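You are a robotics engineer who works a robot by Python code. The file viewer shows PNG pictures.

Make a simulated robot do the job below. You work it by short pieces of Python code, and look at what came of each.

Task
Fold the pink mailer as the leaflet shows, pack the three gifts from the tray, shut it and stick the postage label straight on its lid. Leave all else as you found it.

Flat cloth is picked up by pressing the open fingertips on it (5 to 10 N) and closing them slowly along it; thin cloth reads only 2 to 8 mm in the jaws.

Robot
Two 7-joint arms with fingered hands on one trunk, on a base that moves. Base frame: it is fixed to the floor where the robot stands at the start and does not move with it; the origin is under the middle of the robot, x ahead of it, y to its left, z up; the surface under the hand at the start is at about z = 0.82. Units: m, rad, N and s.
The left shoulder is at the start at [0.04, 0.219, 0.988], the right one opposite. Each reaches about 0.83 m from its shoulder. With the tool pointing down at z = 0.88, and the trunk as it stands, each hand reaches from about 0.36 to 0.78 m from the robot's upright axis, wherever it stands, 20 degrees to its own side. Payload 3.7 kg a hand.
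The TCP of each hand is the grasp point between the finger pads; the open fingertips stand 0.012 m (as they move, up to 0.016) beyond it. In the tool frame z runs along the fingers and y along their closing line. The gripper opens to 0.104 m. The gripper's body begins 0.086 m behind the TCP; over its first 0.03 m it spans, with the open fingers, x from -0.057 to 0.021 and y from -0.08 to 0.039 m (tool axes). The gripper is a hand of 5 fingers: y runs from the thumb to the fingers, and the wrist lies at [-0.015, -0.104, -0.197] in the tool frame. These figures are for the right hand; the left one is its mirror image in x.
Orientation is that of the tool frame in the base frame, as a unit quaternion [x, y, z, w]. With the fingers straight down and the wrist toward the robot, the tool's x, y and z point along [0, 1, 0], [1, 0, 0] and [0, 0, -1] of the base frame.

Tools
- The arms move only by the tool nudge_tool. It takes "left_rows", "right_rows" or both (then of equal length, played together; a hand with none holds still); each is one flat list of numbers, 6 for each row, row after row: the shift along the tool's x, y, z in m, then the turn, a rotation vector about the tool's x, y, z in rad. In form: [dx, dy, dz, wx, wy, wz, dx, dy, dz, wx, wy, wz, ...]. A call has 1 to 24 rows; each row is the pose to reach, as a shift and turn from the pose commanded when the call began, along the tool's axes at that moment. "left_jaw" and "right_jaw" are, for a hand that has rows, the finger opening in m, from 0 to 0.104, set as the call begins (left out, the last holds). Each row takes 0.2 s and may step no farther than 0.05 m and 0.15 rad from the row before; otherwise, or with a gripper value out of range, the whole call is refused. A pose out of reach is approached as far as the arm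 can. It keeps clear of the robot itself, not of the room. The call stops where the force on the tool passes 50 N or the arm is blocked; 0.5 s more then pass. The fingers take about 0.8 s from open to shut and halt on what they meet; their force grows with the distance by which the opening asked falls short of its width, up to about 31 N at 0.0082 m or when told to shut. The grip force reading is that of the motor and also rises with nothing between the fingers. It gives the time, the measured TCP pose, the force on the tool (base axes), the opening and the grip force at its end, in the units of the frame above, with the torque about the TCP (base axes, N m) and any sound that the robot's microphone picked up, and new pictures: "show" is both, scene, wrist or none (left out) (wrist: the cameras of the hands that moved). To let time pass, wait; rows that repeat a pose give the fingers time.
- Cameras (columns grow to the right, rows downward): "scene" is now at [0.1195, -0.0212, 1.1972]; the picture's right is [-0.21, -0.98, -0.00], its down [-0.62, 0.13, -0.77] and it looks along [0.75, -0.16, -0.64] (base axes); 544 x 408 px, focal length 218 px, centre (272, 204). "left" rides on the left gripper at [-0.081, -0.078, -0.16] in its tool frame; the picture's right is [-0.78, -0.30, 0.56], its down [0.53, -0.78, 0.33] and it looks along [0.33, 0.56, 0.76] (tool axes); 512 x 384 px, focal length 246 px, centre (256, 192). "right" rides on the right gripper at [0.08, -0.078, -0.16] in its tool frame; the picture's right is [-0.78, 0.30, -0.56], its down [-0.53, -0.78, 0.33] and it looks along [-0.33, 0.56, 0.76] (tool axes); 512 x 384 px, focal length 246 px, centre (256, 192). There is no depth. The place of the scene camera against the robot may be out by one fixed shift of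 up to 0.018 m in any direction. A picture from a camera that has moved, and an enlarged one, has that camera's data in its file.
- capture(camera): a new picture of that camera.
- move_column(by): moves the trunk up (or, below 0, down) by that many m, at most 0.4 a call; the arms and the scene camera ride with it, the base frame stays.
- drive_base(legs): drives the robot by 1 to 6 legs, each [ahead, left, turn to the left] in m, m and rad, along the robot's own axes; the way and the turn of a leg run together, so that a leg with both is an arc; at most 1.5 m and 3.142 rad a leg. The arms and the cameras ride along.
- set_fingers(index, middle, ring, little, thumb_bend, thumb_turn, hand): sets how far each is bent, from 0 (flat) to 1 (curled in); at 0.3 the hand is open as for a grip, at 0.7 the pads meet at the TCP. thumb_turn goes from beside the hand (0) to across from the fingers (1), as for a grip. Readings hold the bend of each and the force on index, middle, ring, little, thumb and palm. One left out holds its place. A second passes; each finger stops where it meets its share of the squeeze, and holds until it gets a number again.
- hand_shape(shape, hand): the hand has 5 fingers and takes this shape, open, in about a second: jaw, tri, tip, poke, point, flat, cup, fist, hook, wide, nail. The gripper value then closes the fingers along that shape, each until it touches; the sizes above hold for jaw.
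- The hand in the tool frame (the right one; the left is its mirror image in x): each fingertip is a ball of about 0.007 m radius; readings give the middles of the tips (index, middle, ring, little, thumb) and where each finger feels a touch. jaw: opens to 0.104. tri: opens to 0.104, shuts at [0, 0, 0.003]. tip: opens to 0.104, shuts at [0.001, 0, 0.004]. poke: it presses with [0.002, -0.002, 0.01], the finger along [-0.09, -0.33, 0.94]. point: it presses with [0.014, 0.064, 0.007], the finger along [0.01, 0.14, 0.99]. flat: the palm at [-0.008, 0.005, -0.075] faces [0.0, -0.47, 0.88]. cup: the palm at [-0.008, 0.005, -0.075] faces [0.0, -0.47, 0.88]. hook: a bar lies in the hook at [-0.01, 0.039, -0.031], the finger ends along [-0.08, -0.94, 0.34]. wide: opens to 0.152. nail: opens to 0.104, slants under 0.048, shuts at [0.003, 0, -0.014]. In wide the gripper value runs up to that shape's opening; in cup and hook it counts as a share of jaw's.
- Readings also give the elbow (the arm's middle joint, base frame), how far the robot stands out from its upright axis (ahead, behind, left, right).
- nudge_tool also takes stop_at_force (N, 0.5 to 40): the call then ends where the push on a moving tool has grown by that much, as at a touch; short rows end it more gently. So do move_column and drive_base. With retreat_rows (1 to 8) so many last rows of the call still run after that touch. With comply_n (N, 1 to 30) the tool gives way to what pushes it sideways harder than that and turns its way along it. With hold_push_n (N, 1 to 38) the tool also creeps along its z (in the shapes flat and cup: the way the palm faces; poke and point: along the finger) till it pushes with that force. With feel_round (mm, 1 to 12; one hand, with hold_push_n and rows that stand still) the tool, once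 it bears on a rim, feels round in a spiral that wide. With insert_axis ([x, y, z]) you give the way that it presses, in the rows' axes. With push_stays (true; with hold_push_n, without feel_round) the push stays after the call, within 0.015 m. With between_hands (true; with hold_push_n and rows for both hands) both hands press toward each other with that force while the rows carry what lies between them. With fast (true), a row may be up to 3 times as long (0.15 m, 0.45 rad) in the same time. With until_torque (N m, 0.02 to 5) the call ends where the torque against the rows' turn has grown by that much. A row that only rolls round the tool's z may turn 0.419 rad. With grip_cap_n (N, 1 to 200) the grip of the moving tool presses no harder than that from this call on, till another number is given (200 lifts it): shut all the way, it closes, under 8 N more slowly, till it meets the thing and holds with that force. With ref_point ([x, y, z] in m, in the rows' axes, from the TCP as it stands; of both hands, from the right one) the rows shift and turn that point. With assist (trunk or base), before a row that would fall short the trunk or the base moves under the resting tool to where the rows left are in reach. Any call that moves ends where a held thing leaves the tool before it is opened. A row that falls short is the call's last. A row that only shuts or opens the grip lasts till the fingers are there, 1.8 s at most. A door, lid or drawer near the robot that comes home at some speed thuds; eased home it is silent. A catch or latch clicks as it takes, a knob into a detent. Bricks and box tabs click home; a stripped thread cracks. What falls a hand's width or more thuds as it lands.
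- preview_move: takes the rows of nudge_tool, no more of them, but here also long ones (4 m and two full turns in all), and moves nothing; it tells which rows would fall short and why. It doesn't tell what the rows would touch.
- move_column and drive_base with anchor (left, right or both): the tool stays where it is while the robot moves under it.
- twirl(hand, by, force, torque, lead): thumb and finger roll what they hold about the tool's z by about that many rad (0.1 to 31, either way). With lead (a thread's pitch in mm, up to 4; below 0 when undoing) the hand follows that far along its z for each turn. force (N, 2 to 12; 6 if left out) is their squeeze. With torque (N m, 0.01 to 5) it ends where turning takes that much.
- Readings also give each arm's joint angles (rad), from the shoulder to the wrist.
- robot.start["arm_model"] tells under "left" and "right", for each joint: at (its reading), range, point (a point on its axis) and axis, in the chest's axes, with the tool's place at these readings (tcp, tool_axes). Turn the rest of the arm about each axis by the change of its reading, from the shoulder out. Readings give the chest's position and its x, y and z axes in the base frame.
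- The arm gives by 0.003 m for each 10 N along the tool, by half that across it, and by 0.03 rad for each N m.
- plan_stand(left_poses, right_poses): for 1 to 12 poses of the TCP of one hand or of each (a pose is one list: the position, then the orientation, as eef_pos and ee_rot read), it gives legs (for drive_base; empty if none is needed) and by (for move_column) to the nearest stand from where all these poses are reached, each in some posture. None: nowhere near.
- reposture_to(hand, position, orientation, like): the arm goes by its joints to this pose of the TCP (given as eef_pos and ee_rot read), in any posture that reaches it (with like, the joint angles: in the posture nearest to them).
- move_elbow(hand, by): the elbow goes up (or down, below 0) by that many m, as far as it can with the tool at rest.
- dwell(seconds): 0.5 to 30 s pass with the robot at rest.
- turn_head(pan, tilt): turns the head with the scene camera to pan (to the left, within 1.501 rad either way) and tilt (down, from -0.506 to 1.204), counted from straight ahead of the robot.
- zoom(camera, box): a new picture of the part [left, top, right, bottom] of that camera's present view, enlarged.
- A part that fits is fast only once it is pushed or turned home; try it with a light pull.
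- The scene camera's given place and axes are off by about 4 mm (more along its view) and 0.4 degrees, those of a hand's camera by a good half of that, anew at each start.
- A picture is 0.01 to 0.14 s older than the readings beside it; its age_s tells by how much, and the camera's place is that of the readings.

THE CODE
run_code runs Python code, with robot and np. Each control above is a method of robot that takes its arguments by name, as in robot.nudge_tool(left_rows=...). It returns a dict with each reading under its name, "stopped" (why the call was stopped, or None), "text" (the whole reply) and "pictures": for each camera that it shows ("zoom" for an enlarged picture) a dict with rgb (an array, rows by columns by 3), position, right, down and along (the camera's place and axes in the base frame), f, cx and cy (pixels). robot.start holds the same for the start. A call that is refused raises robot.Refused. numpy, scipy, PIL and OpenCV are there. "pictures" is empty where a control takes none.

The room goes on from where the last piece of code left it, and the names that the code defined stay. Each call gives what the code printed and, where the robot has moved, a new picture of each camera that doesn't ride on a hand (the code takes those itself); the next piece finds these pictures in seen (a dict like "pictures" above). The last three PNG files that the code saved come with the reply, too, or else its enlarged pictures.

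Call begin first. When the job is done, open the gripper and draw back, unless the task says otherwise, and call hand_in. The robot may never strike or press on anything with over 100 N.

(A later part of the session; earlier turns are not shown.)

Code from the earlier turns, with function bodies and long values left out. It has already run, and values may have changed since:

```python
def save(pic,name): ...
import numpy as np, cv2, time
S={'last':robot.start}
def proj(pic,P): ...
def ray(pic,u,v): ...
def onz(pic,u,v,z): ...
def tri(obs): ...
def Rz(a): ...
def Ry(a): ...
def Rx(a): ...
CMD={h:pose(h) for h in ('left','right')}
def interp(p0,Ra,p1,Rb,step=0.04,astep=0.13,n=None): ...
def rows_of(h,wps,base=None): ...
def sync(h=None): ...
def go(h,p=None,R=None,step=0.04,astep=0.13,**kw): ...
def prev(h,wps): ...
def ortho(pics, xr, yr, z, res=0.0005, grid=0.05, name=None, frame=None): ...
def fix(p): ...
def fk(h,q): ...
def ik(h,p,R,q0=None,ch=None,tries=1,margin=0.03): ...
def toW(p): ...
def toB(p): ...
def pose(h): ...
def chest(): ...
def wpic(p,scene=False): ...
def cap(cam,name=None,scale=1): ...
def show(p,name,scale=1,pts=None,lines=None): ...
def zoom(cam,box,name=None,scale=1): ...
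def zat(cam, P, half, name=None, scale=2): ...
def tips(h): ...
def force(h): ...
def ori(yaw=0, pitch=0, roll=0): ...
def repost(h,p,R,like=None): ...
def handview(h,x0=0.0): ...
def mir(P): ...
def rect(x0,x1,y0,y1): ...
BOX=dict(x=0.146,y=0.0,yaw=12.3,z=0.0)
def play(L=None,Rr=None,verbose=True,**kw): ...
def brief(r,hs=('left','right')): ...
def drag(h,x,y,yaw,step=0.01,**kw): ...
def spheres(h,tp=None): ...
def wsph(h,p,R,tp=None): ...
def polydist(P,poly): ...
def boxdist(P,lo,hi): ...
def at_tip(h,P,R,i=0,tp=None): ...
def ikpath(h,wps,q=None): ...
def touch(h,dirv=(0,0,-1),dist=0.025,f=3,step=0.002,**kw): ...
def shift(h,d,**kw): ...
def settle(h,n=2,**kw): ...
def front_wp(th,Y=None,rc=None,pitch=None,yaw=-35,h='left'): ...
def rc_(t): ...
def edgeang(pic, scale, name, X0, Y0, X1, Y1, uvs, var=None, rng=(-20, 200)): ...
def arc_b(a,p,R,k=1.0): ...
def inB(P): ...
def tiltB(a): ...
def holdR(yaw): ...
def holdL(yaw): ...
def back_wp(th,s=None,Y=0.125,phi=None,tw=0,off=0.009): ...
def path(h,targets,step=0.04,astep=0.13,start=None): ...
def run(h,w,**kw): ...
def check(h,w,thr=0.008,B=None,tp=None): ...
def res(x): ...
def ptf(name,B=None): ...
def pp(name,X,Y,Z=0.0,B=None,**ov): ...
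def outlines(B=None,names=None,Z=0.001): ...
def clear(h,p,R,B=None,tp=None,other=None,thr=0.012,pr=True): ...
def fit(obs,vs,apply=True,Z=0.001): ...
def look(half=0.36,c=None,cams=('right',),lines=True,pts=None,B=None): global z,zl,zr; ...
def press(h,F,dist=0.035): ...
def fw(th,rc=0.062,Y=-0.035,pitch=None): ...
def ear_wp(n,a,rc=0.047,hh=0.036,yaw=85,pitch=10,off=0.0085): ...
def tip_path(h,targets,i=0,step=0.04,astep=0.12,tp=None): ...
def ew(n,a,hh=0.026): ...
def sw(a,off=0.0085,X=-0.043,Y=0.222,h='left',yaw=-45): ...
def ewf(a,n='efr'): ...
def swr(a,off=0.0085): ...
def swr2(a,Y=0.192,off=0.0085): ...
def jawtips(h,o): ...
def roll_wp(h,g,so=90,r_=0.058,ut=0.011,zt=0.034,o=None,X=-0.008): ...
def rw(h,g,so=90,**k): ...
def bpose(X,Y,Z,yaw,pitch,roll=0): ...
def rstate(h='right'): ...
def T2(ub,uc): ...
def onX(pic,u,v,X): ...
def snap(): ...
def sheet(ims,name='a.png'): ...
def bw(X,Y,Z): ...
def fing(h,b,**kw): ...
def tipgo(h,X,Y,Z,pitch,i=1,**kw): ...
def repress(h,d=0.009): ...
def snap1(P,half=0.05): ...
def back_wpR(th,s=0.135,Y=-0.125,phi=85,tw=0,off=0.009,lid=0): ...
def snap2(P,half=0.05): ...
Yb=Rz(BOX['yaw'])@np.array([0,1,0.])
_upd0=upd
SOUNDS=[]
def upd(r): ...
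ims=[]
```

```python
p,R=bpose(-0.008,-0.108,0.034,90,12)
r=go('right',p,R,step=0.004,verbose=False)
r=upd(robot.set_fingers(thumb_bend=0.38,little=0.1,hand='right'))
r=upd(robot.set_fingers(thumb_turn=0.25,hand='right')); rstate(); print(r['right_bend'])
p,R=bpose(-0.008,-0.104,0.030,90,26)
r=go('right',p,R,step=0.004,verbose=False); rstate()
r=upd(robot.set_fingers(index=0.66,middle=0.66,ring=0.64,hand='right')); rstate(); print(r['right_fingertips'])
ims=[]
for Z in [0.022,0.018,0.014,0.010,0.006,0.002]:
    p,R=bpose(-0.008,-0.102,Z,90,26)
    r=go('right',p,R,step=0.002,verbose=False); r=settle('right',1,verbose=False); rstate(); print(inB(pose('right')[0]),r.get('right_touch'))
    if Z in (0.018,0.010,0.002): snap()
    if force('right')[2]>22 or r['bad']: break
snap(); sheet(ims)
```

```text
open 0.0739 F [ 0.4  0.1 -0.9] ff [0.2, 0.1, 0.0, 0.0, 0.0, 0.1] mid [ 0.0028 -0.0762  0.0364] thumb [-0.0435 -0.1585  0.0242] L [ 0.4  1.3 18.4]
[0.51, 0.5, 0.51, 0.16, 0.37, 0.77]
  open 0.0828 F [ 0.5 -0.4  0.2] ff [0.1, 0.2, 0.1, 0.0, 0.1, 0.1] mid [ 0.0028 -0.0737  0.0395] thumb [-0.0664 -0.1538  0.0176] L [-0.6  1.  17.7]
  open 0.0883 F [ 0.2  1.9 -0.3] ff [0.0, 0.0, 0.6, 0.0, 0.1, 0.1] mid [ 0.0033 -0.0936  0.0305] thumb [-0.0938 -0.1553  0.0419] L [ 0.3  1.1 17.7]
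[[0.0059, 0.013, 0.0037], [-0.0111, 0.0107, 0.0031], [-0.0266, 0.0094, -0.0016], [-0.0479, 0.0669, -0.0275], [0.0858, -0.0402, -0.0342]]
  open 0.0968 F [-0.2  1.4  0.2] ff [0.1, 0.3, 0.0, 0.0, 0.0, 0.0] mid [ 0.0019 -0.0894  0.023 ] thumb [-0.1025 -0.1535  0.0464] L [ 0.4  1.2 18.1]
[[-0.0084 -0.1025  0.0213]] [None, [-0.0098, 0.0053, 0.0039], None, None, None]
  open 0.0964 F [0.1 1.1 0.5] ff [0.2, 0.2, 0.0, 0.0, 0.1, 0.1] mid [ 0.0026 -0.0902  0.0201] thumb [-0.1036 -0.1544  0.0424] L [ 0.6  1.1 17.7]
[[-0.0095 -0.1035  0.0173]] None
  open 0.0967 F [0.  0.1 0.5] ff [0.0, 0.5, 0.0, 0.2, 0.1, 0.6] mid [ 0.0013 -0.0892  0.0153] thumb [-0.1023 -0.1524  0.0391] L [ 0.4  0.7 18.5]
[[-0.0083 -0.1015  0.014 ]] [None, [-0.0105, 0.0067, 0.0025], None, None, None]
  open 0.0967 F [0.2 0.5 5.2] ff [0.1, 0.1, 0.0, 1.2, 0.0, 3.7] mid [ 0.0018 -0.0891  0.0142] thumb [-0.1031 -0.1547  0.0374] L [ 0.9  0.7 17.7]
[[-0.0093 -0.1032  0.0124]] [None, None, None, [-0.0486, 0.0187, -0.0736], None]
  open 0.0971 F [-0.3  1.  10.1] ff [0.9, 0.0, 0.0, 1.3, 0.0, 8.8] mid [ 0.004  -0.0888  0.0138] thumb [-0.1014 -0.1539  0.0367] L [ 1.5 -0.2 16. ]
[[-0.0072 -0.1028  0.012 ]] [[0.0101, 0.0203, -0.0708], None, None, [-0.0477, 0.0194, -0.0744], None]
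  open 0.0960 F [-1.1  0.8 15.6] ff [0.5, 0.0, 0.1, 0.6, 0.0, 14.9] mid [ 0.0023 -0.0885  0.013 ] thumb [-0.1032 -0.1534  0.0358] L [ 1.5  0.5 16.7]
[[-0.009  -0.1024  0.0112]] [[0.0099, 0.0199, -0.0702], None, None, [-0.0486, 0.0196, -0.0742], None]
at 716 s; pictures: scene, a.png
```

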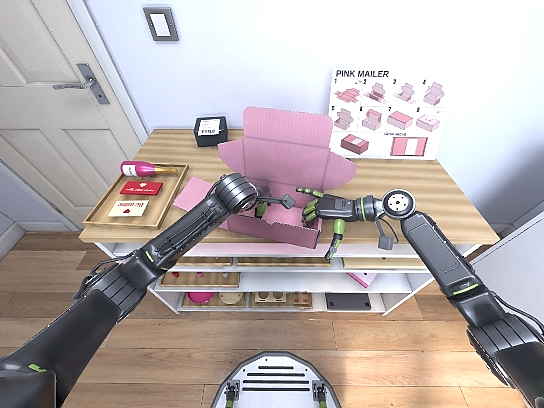

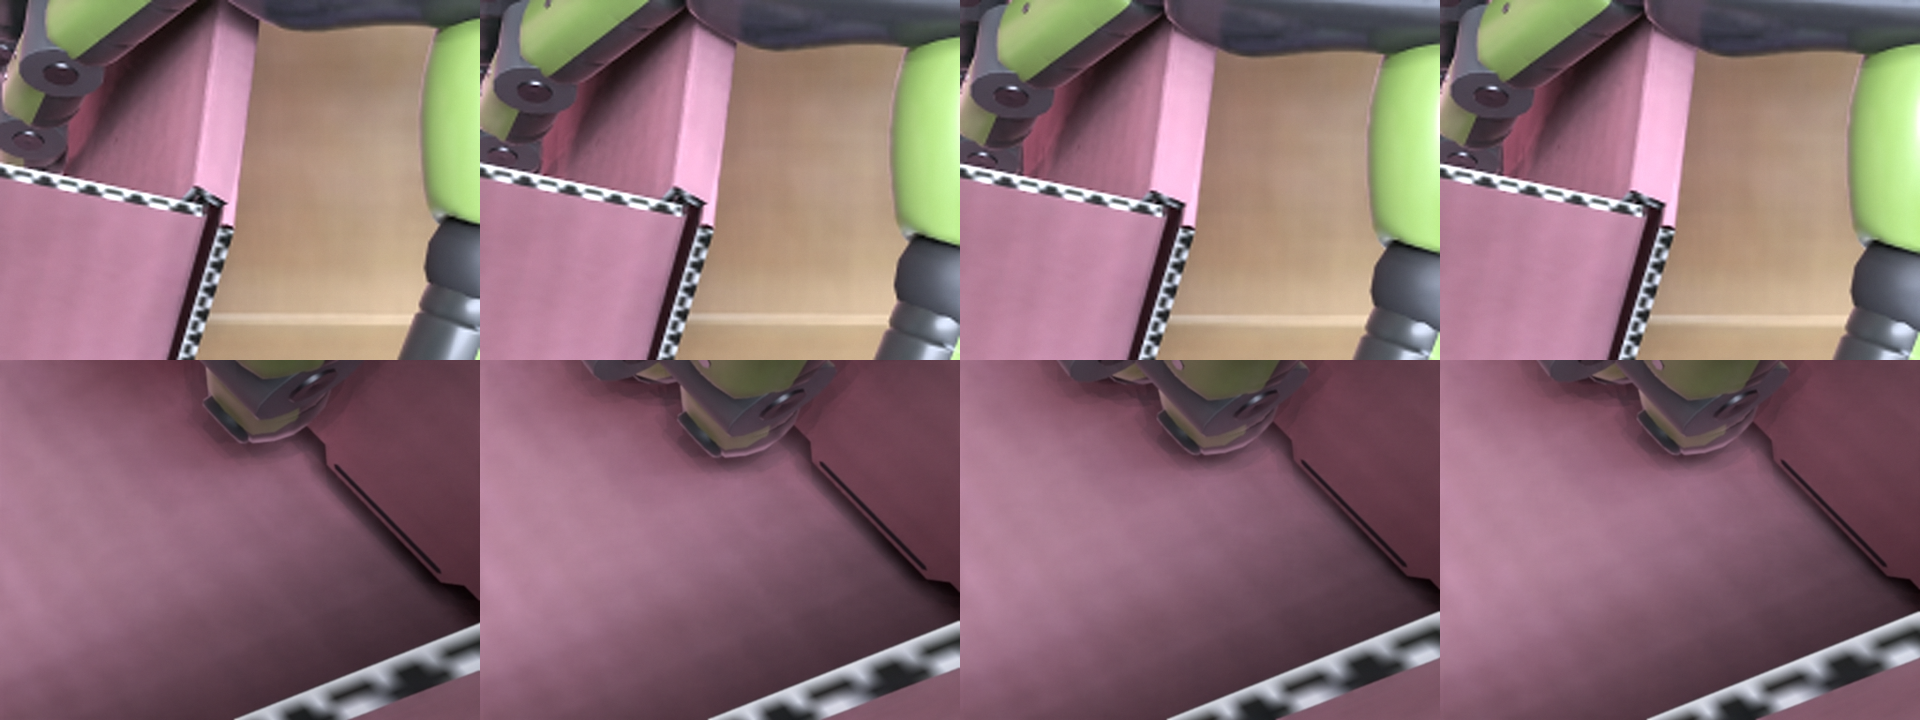

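```python
ims=[]
r=shift('right',[0,0,-0.004],step=0.002,verbose=False); r=settle('right',1,verbose=False); rstate(); snap()
sync_keep=CMD['right']
for b_ in [0.73,0.8,0.87]:
    r=upd(robot.set_fingers(ring=b_,index=0.6,middle=0.6,hand='right'))
    print(b_,r['right_bend'],inB(tips('right'))[2],r['right_finger forces'],force('right').round(1),r.get('right_touch'))
    snap()
    if r['right_finger forces'][2]>6: break
sheet(ims)
```

```text
! right err 0.0121 0.007
  open 0.0956 F [-0.3 -0.2 20.6] ff [0.5, 0.1, 0.0, 0.5, 0.1, 18.6] mid [ 0.003  -0.0887  0.012 ] thumb [-0.1025 -0.1538  0.0345] L [ 1.1  0.3 15.8]
0.73 [0.6, 0.61, 0.72, 0.0, 0.38, 0.2] [ 0.0195 -0.1009  0.0156] [0.1, 0.0, 6.6, 0.6, 0.0, 20.9] [ 0.1  3.5 20.2] [None, None, [-0.0265, -0.0007, -0.0056], [-0.0492, 0.0194, -0.0754], None]
at 718 s; pictures: scene, a.png
```

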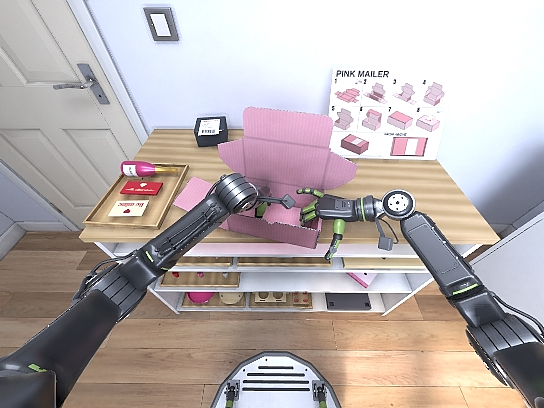

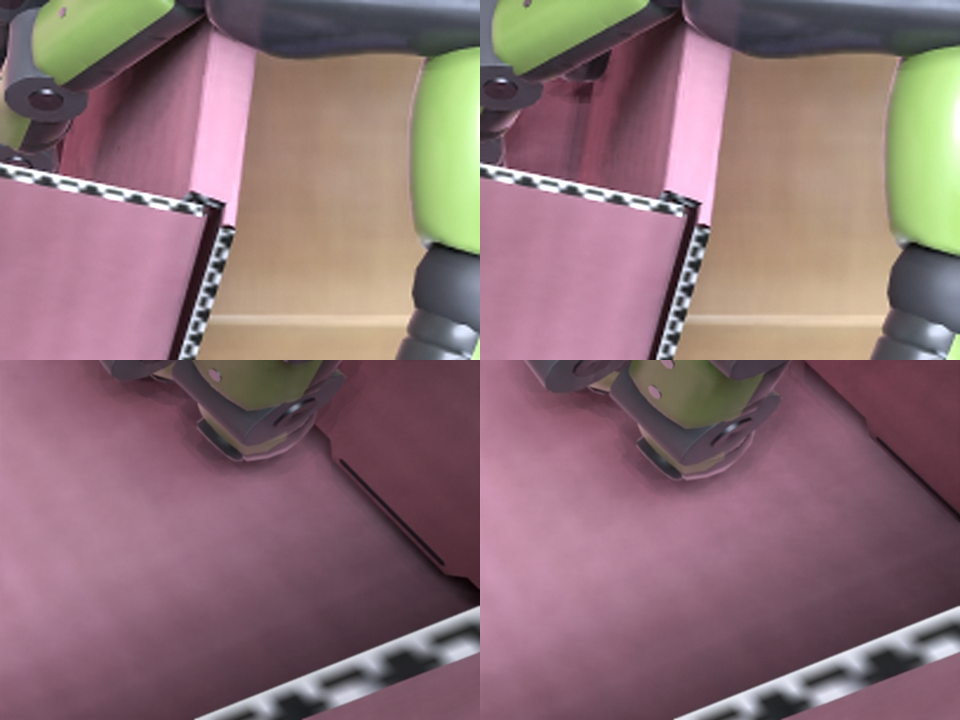

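```python
ims=[]
for b_ in [0.78,0.84,0.9]:
    r=upd(robot.set_fingers(ring=b_,hand='right'))
    print(b_,r['right_bend'],inB(tips('right'))[2],r['right_finger forces'],force('right').round(1),r.get('right_touch'))
    snap()
    if inB(tips('right'))[2][1]<-0.108: break
sheet(ims)
```

```text
0.78 [0.6, 0.61, 0.72, 0.0, 0.38, 0.2] [ 0.0165 -0.1005  0.0159] [0.2, 0.0, 7.1, 0.6, 0.0, 21.2] [ 1.8  4.1 20.5] [None, None, [-0.0246, -0.0021, -0.0053], [-0.0482, 0.0193, -0.0738], None]
0.84 [0.6, 0.61, 0.72, 0.0, 0.38, 0.2] [ 0.0165 -0.1006  0.0159] [0.1, 0.0, 7.2, 0.5, 0.0, 21.1] [ 2.7  3.3 20.9] [None, None, [-0.0237, -0.0024, -0.006], [-0.0483, 0.0191, -0.0739], None]
0.9 [0.6, 0.61, 0.72, 0.09, 0.38, 0.2] [ 0.0165 -0.1006  0.0159] [0.1, 0.0, 7.2, 0.4, 0.0, 21.2] [ 1.3  2.6 21.3] [None, None, [-0.0249, -0.0026, -0.0064], [-0.0484, 0.019, -0.0741], None]
at 722 s; pictures: scene, a.png
```

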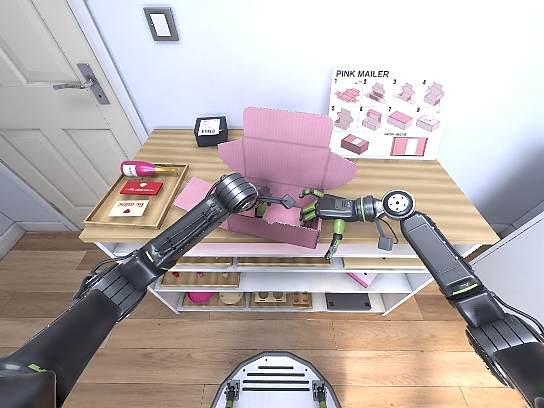

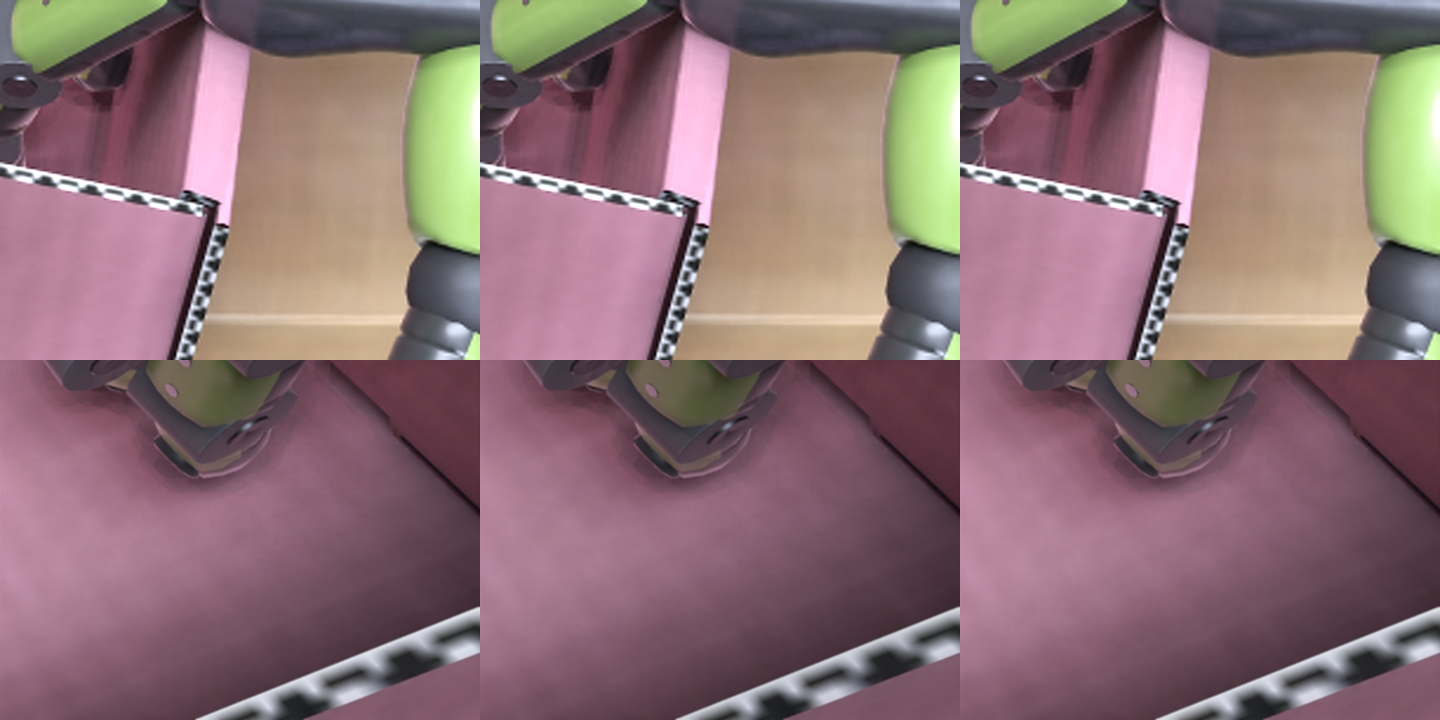

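```python
ims=[]
r=upd(robot.set_fingers(ring=0.84,hand='right'))
def fstate(h='right',i=2):
    r=S['last']; print('  tcp',inB(pose(h)[0])[0],'tip',inB(tips(h))[i],'bend',r[h+'_bend'][i],'ff',r[h+'_finger forces'],'F',force(h).round(1))
for k in range(4):
    r=shift('right',[0,0,0.004],step=0.002,verbose=False); r=settle('right',2,verbose=False); fstate(); snap()
    if inB(tips('right'))[2][1]<-0.107: break
sheet(ims)
```

```text
tcp [-0.0075 -0.1004  0.0115] tip [ 0.0165 -0.1003  0.0168] bend 0.73 ff [0.0, 0.0, 6.5, 0.5, 0.0, 14.6] F [ 1.5  3.3 14. ]
  tcp [-0.0067 -0.1015  0.0104] tip [ 0.0172 -0.1041  0.0144] bend 0.73 ff [0.1, 0.1, 5.4, 0.6, 0.1, 8.7] F [1.2 3.2 7.5]
  tcp [-0.0072 -0.1012  0.0109] tip [ 0.0171 -0.1049  0.0157] bend 0.74 ff [0.0, 0.0, 4.5, 0.4, 0.0, 4.9] F [1.4 1.9 2.9]
 ! right err 0.0128 0.013
  tcp [-0.0095 -0.1007  0.0128] tip [ 0.0167 -0.1092  0.0189] bend 0.76 ff [0.0, 0.1, 6.0, 0.0, 0.0, 0.6] F [1.8 5.5 0.5]
at 728 s; pictures: scene, a.png
```

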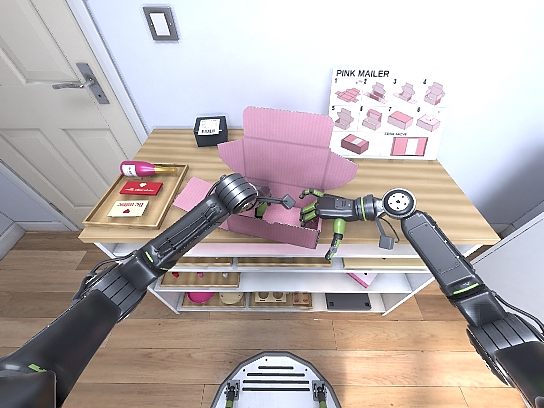

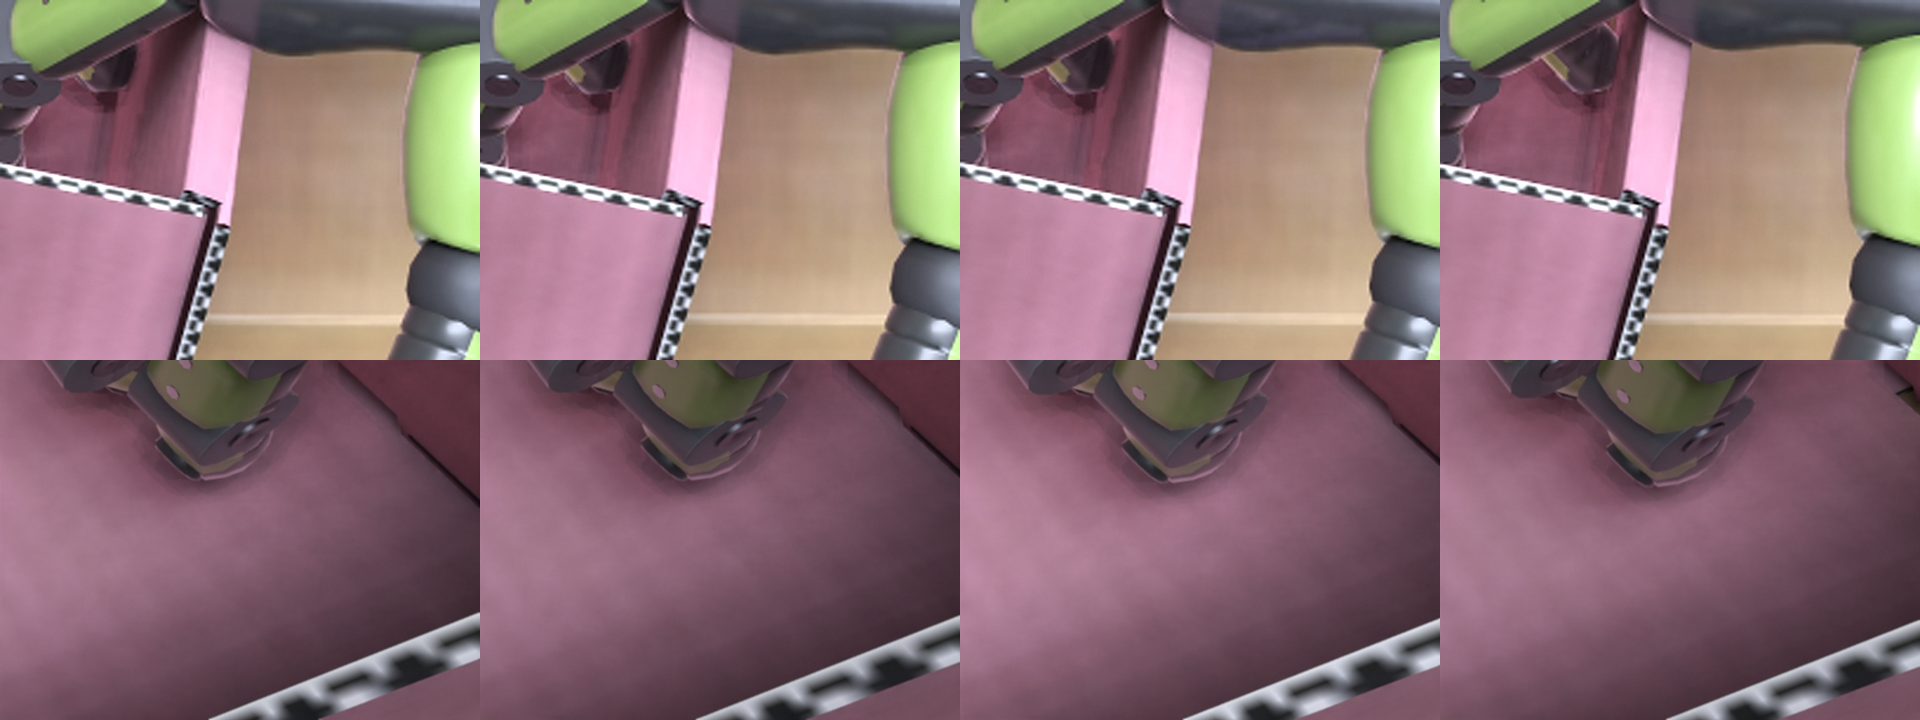

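```python
ims=[]
sync('right'); p0,R0_=CMD['right']
for k in range(1,6):
    CMD['right']=(p0+np.array([0,0,-0.004*(k-1)]),R0_) if k==1 else CMD['right']
    r=shift('right',[0,0,-0.004],step=0.002,verbose=False); r=settle('right',1,verbose=False); fstate()
    if k%2==1: snap()
    if force('right')[2]>24: break
sheet(ims)
```

```text
tcp [-0.0088 -0.1013  0.0119] tip [ 0.0166 -0.1112  0.0181] bend 0.76 ff [0.1, 0.0, 6.8, 0.3, 0.0, 4.1] F [2.  4.9 3.2]
  tcp [-0.0086 -0.1004  0.0115] tip [ 0.0167 -0.1115  0.0174] bend 0.76 ff [0.0, 0.0, 7.0, 0.5, 0.0, 8.7] F [0.2 4.8 8.7]
  tcp [-0.0087 -0.1005  0.0111] tip [ 0.0172 -0.1102  0.0176] bend 0.76 ff [0.0, 0.0, 7.3, 0.6, 0.1, 12.9] F [ 1.8  4.5 14.4]
 ! right err 0.0146 0.016
  tcp [-0.0086 -0.0998  0.0113] tip [ 0.0175 -0.1104  0.0176] bend 0.76 ff [0.0, 0.0, 7.3, 0.7, 0.0, 19.1] F [ 1.   4.3 20.3]
  tcp [-0.0084 -0.0997  0.0111] tip [ 0.0177 -0.1103  0.0175] bend 0.76 ff [0.1, 0.0, 7.4, 0.7, 0.1, 25.5] F [ 1.2  4.7 25.6]
at 733 s; pictures: scene, a.png
```

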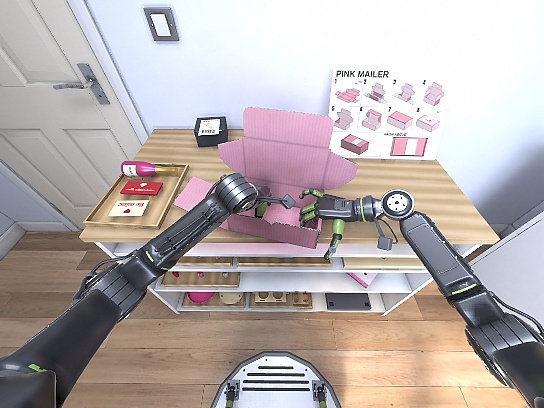

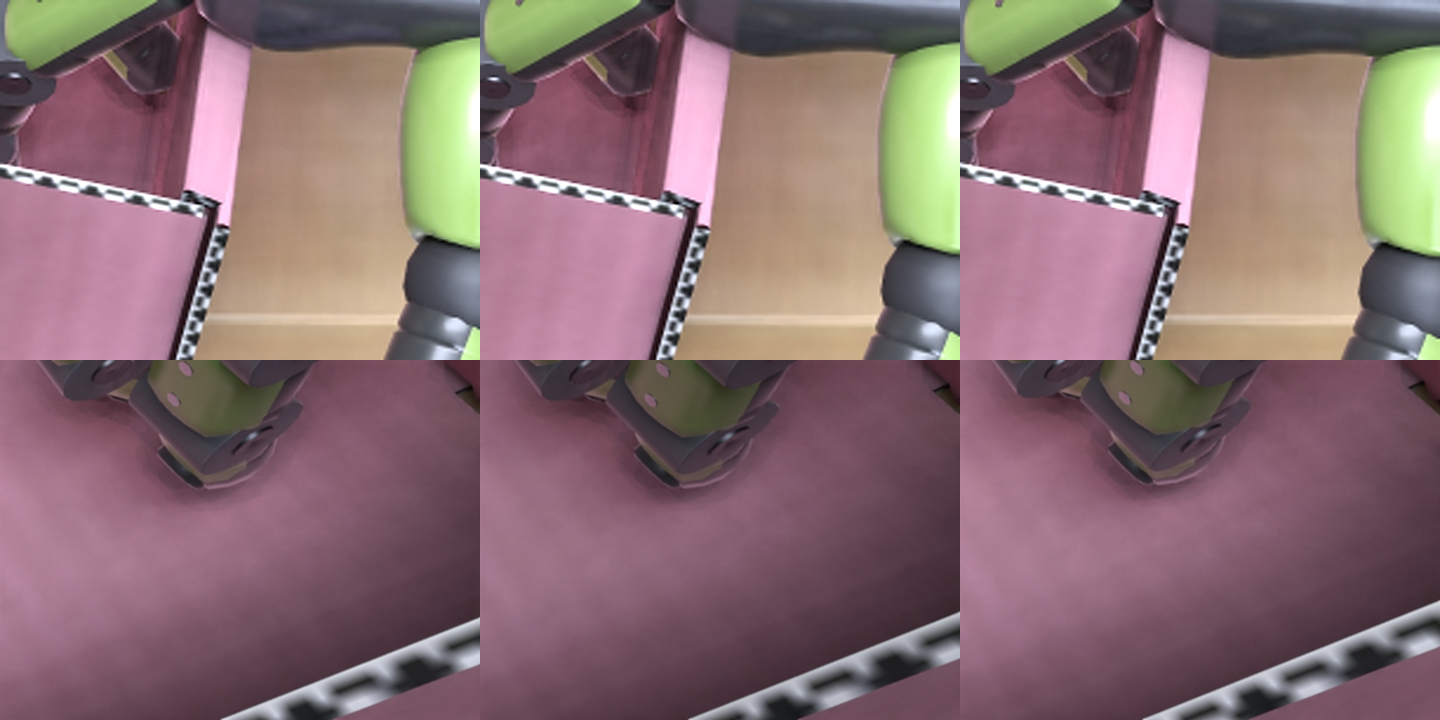

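```python
ims=[]
r=upd(robot.set_fingers(ring=0.66,hand='right')); fstate(); snap()
sync('right')
for k in range(2):
    r=shift('right',[0,0,0.012],step=0.003,verbose=False); r=settle('right',1,verbose=False); fstate(); snap()
r=upd(robot.set_fingers(ring=0.5,index=0.5,middle=0.5,hand='right')); fstate(); snap()
sheet(ims)
```

```text
tcp [-0.008  -0.1017  0.009 ] tip [ 0.0211 -0.089   0.0132] bend 0.65 ff [0.2, 0.0, 0.4, 1.1, 0.0, 23.3] F [-0.5  0.5 26.8]
  tcp [-0.0077 -0.103   0.0099] tip [ 0.021  -0.0912  0.0137] bend 0.66 ff [0.0, 0.0, 0.1, 0.3, 0.0, 7.0] F [-0.4  0.9  8.5]
 ! right err 0.0213 0.011
 >> ['stopped in row 3 (right hand): the held thing left the tool; the commanded pose is now the measured one']
  tcp [-0.0072 -0.1041  0.0119] tip [ 0.0191 -0.0935  0.0175] bend 0.66 ff [0.0, 0.1, 0.0, 0.1, 0.0, 2.4] F [-1.  -0.5  2. ]
  tcp [-0.0074 -0.104   0.0119] tip [ 0.0197 -0.0742  0.0261] bend 0.5 ff [0.0, 0.0, 0.1, 0.0, 0.0, 2.7] F [ 1.  -0.6  3. ]
at 738 s; pictures: scene, a.png
```

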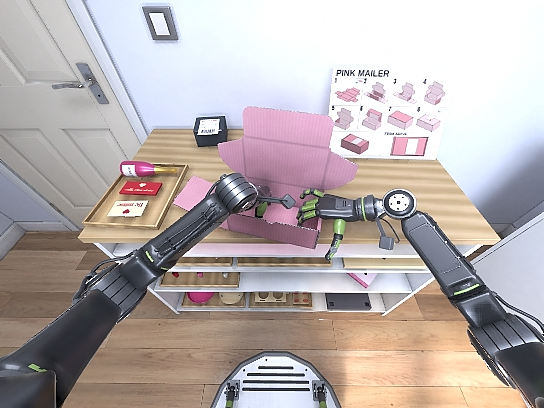

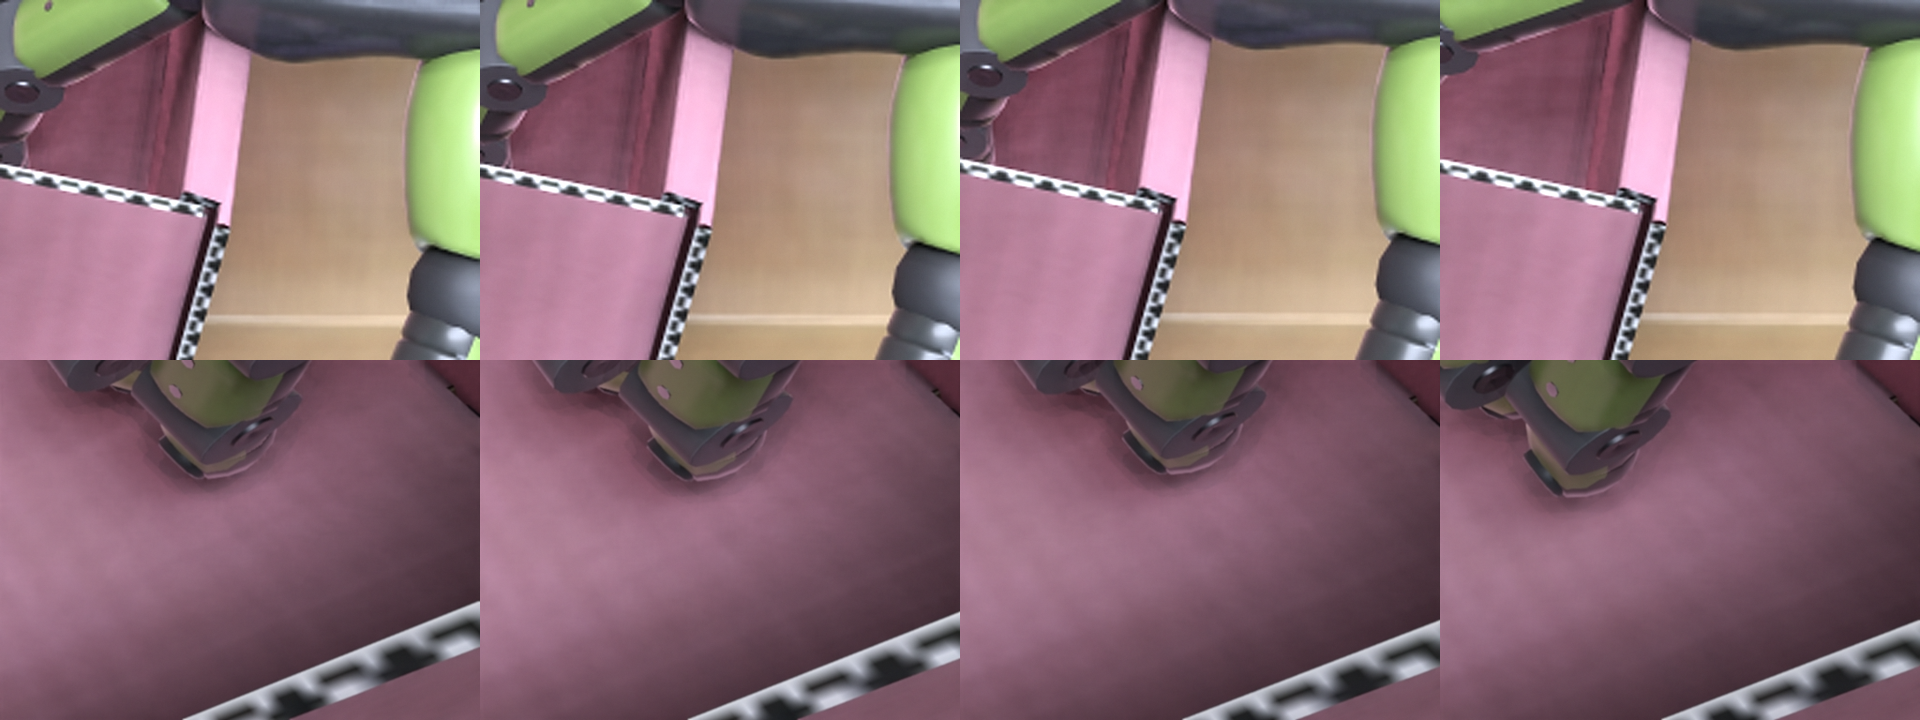

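```python
ims=[]
sync('right'); sync('left')
for d in [0.003,0.004,0.02]:
    r=shift('right',[0,0,d],step=0.002 if d<0.01 else 0.005,verbose=False); r=settle('right',2,verbose=False); fstate(); snap()
r=upd(robot.dwell(seconds=2)); snap()
sheet(ims)
```

```text
tcp [-0.0077 -0.1039  0.0136] tip [ 0.0204 -0.0728  0.0284] bend 0.5 ff [0.1, 0.0, 0.1, 0.0, 0.1, 0.0] F [-0.3 -0.2  0.1]
  tcp [-0.0082 -0.1023  0.0176] tip [ 0.0198 -0.0712  0.0324] bend 0.5 ff [0.1, 0.0, 0.0, 0.0, 0.0, 0.0] F [-0.7 -0.1  0.4]
  tcp [-0.0085 -0.1029  0.0375] tip [ 0.0195 -0.0719  0.0524] bend 0.5 ff [0.0, 0.0, 0.0, 0.1, 0.0, 0.0] F [-0.1 -0.4  0.5]
at 745 s; pictures: scene, a.png
```

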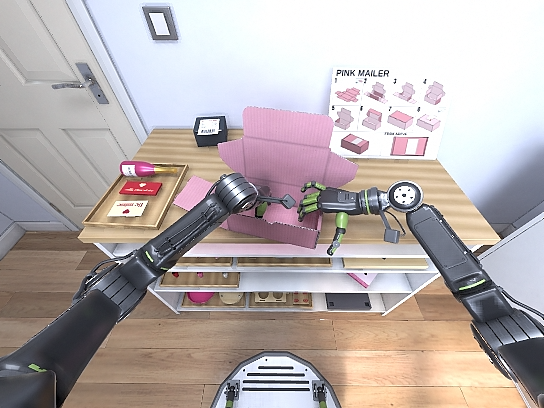

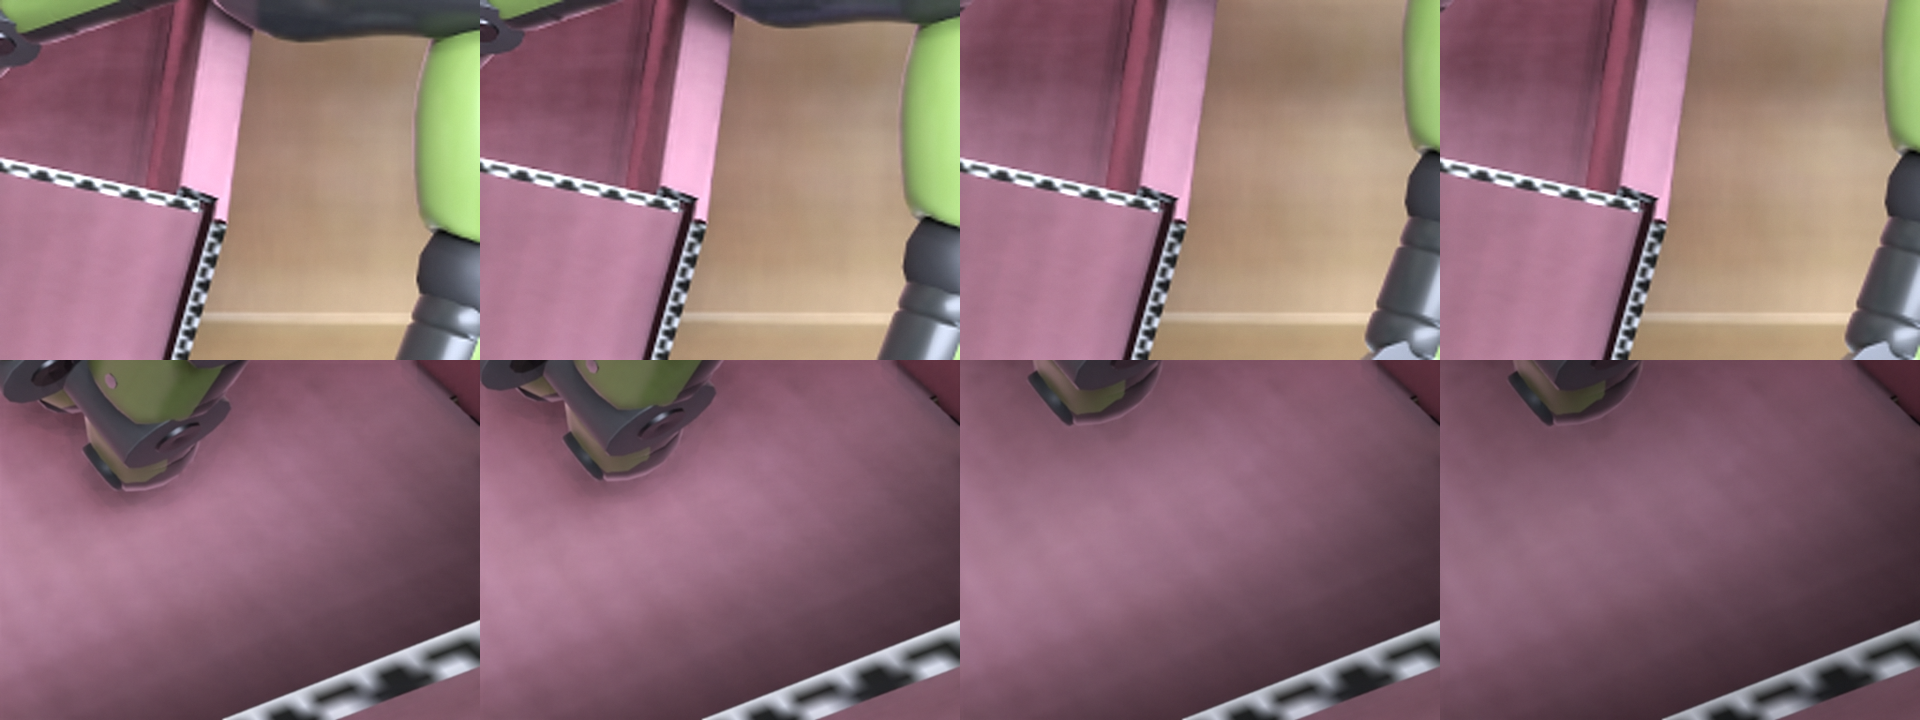

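```python
BOX.update(sor=90,spr=90,sir=90)
r=shift('right',np.array([0,0,0.075]),step=0.015,verbose=False)
r=shift('right',-0.07*Yb,verbose=False)
r=shift('left',[0,0,0.02],step=0.005,verbose=False)
r=settle('left',3,left_jaw=0.04,verbose=False)
sync('left')
pL,RL=bpose(0.01,0.02,0.04,-30,0)
w=path('left',[(pL,RL)]); check('left',w,tp=jawtips('left',0.04))
```

```text
0 [0.0764 0.046  0.0351] b:middle1 4 lid:middle1 7
1 [0.0764 0.0417 0.0367] b:middle1 2 lid:ring1 5
2 [0.0765 0.0373 0.0383] b:ring1 -0 lid:ring1 1
3 [0.0766 0.033  0.0399] b:ring1 -3 lid:ring1 -1
4 [0.0766 0.0286 0.0415] b:ring1 -4 lid:little1 -4
every row is in reach
at 750 s; pictures: scene
```

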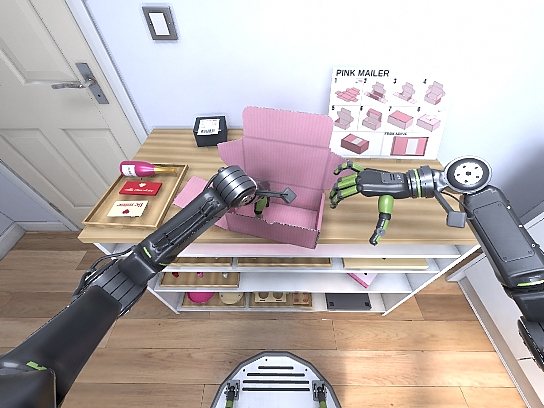

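```python
r=run('left',w)
zl=cap('left'); show(zl,'a.png',2)
a=zat('left',pp('base',0.0,-0.117,0.002),0.07); show(a,'b.png',2)
a=zat('left',pp('base',0.036,-0.117,0.002),0.022); show(a,'c.png',2)
```

```text
t=751.5 stop=
 left p=[0.0767 0.0283 0.0409] F=[ 0.1 -0.8  0.4] open=0.0401 ff=[0.0, 0.0, 0.0, 0.0, 0.0, 0.1] idx=[0.0922 0.0053 0.0362]
at 751 s; pictures: scene, a.png, b.png, c.png
```

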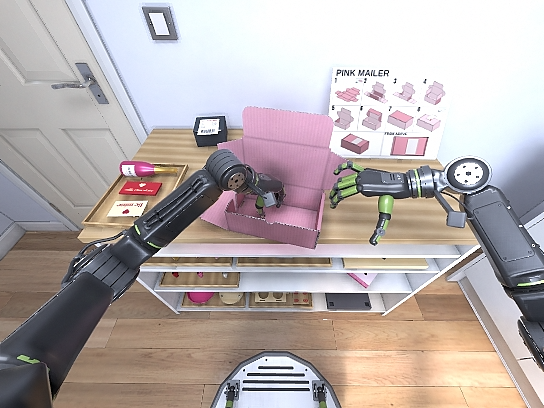

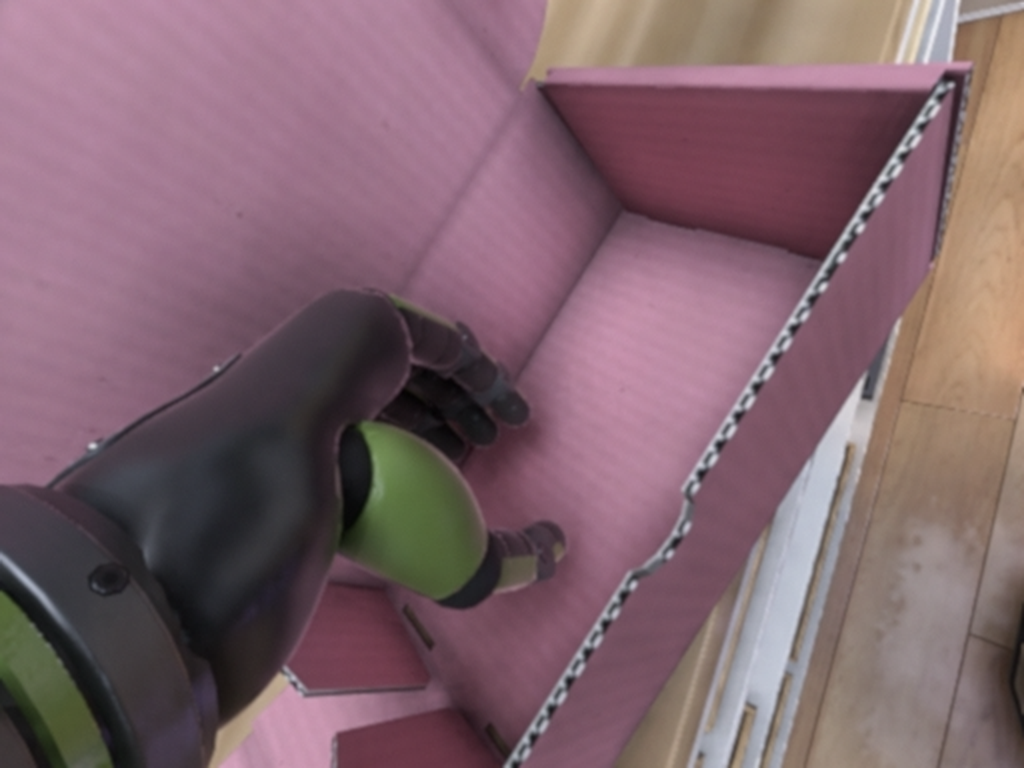

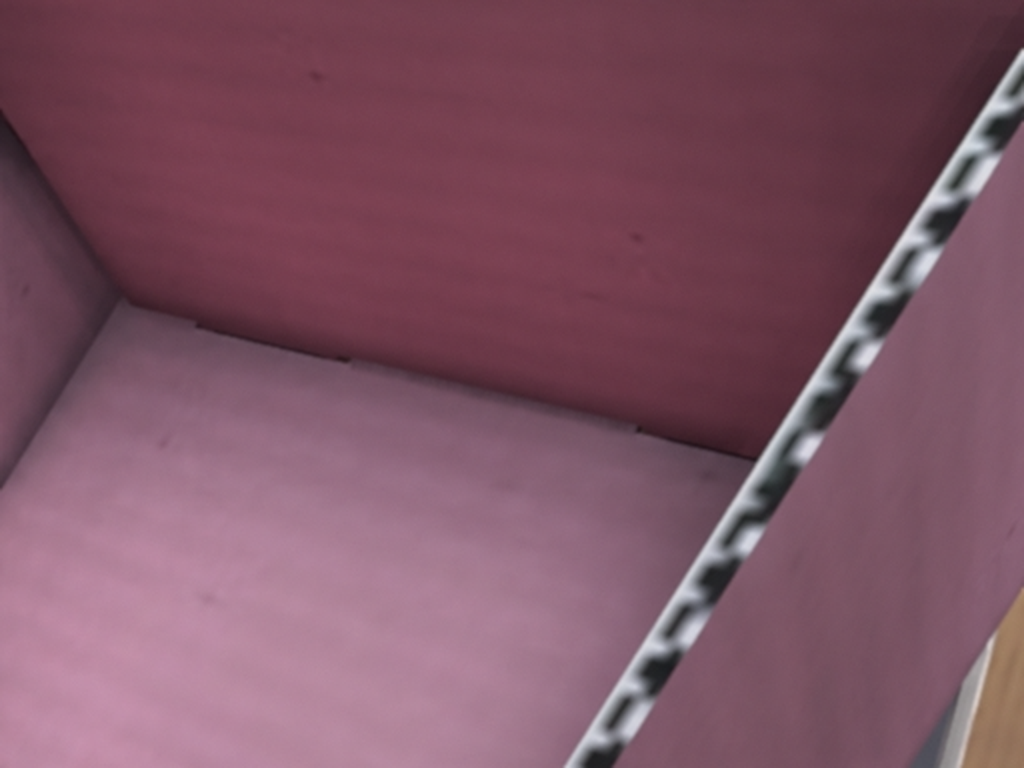

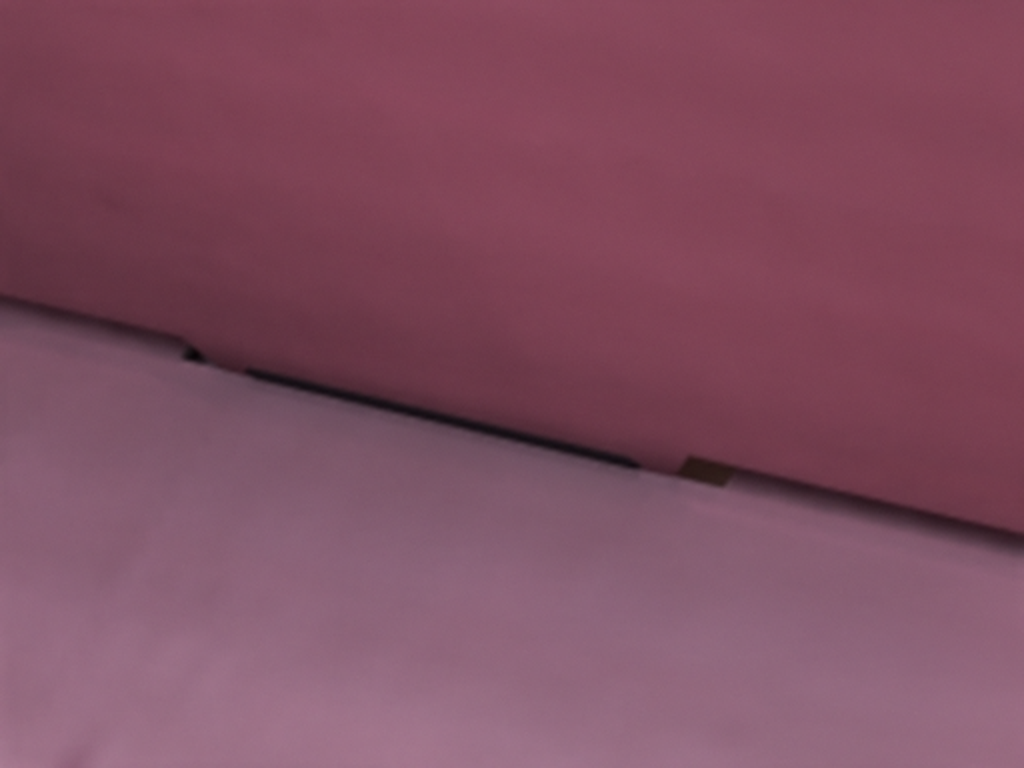

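```python
pL,RL=bpose(-0.005,0.03,0.05,-10,0)
w=path('left',[(pL,RL),(pL+[-0.005,0.02,0.09],RL)]); check('left',w,tp=jawtips('left',0.04))
r=run('left',w)
r=upd(robot.hand_shape(shape='jaw',hand='right'))
p,R=bpose(-0.008,-0.1195,0.024,90,0)
w=path('right',[(p+[0,0,0.10],R)]); r=run('right',w,right_jaw=0.04)
look(half=0.2,c=pp('base',0.0,-0.03,0.07))
w=path('right',[(p,R)],step=0.015); check('right',w,tp=jawtips('right',0.04))
```

```text
0 [0.0725 0.033  0.0448] b:ring1 1 lid:ring1 1
1 [0.0684 0.0374 0.0482] b:ring1 8 lid:ring1 8
every row is in reach
t=753.1 stop=
 left p=[0.0588 0.0627 0.1422] F=[ 0.1 -0.9 -0.5] open=0.0401 ff=[0.0, 0.0, 0.1, 0.0, 0.0, 0.0] idx=[0.0812 0.0464 0.1375]
t=755.4 stop=
 right p=[ 0.0275 -0.1018  0.1244] F=[-0.3  0.6  0.3] open=0.0382 ff=[0.0, 0.0, 0.0, 0.0, 0.0, 0.1] idx=[ 0.027  -0.0781  0.1202]
every row is in reach
at 755 s; pictures: scene, a.png, b.png
```

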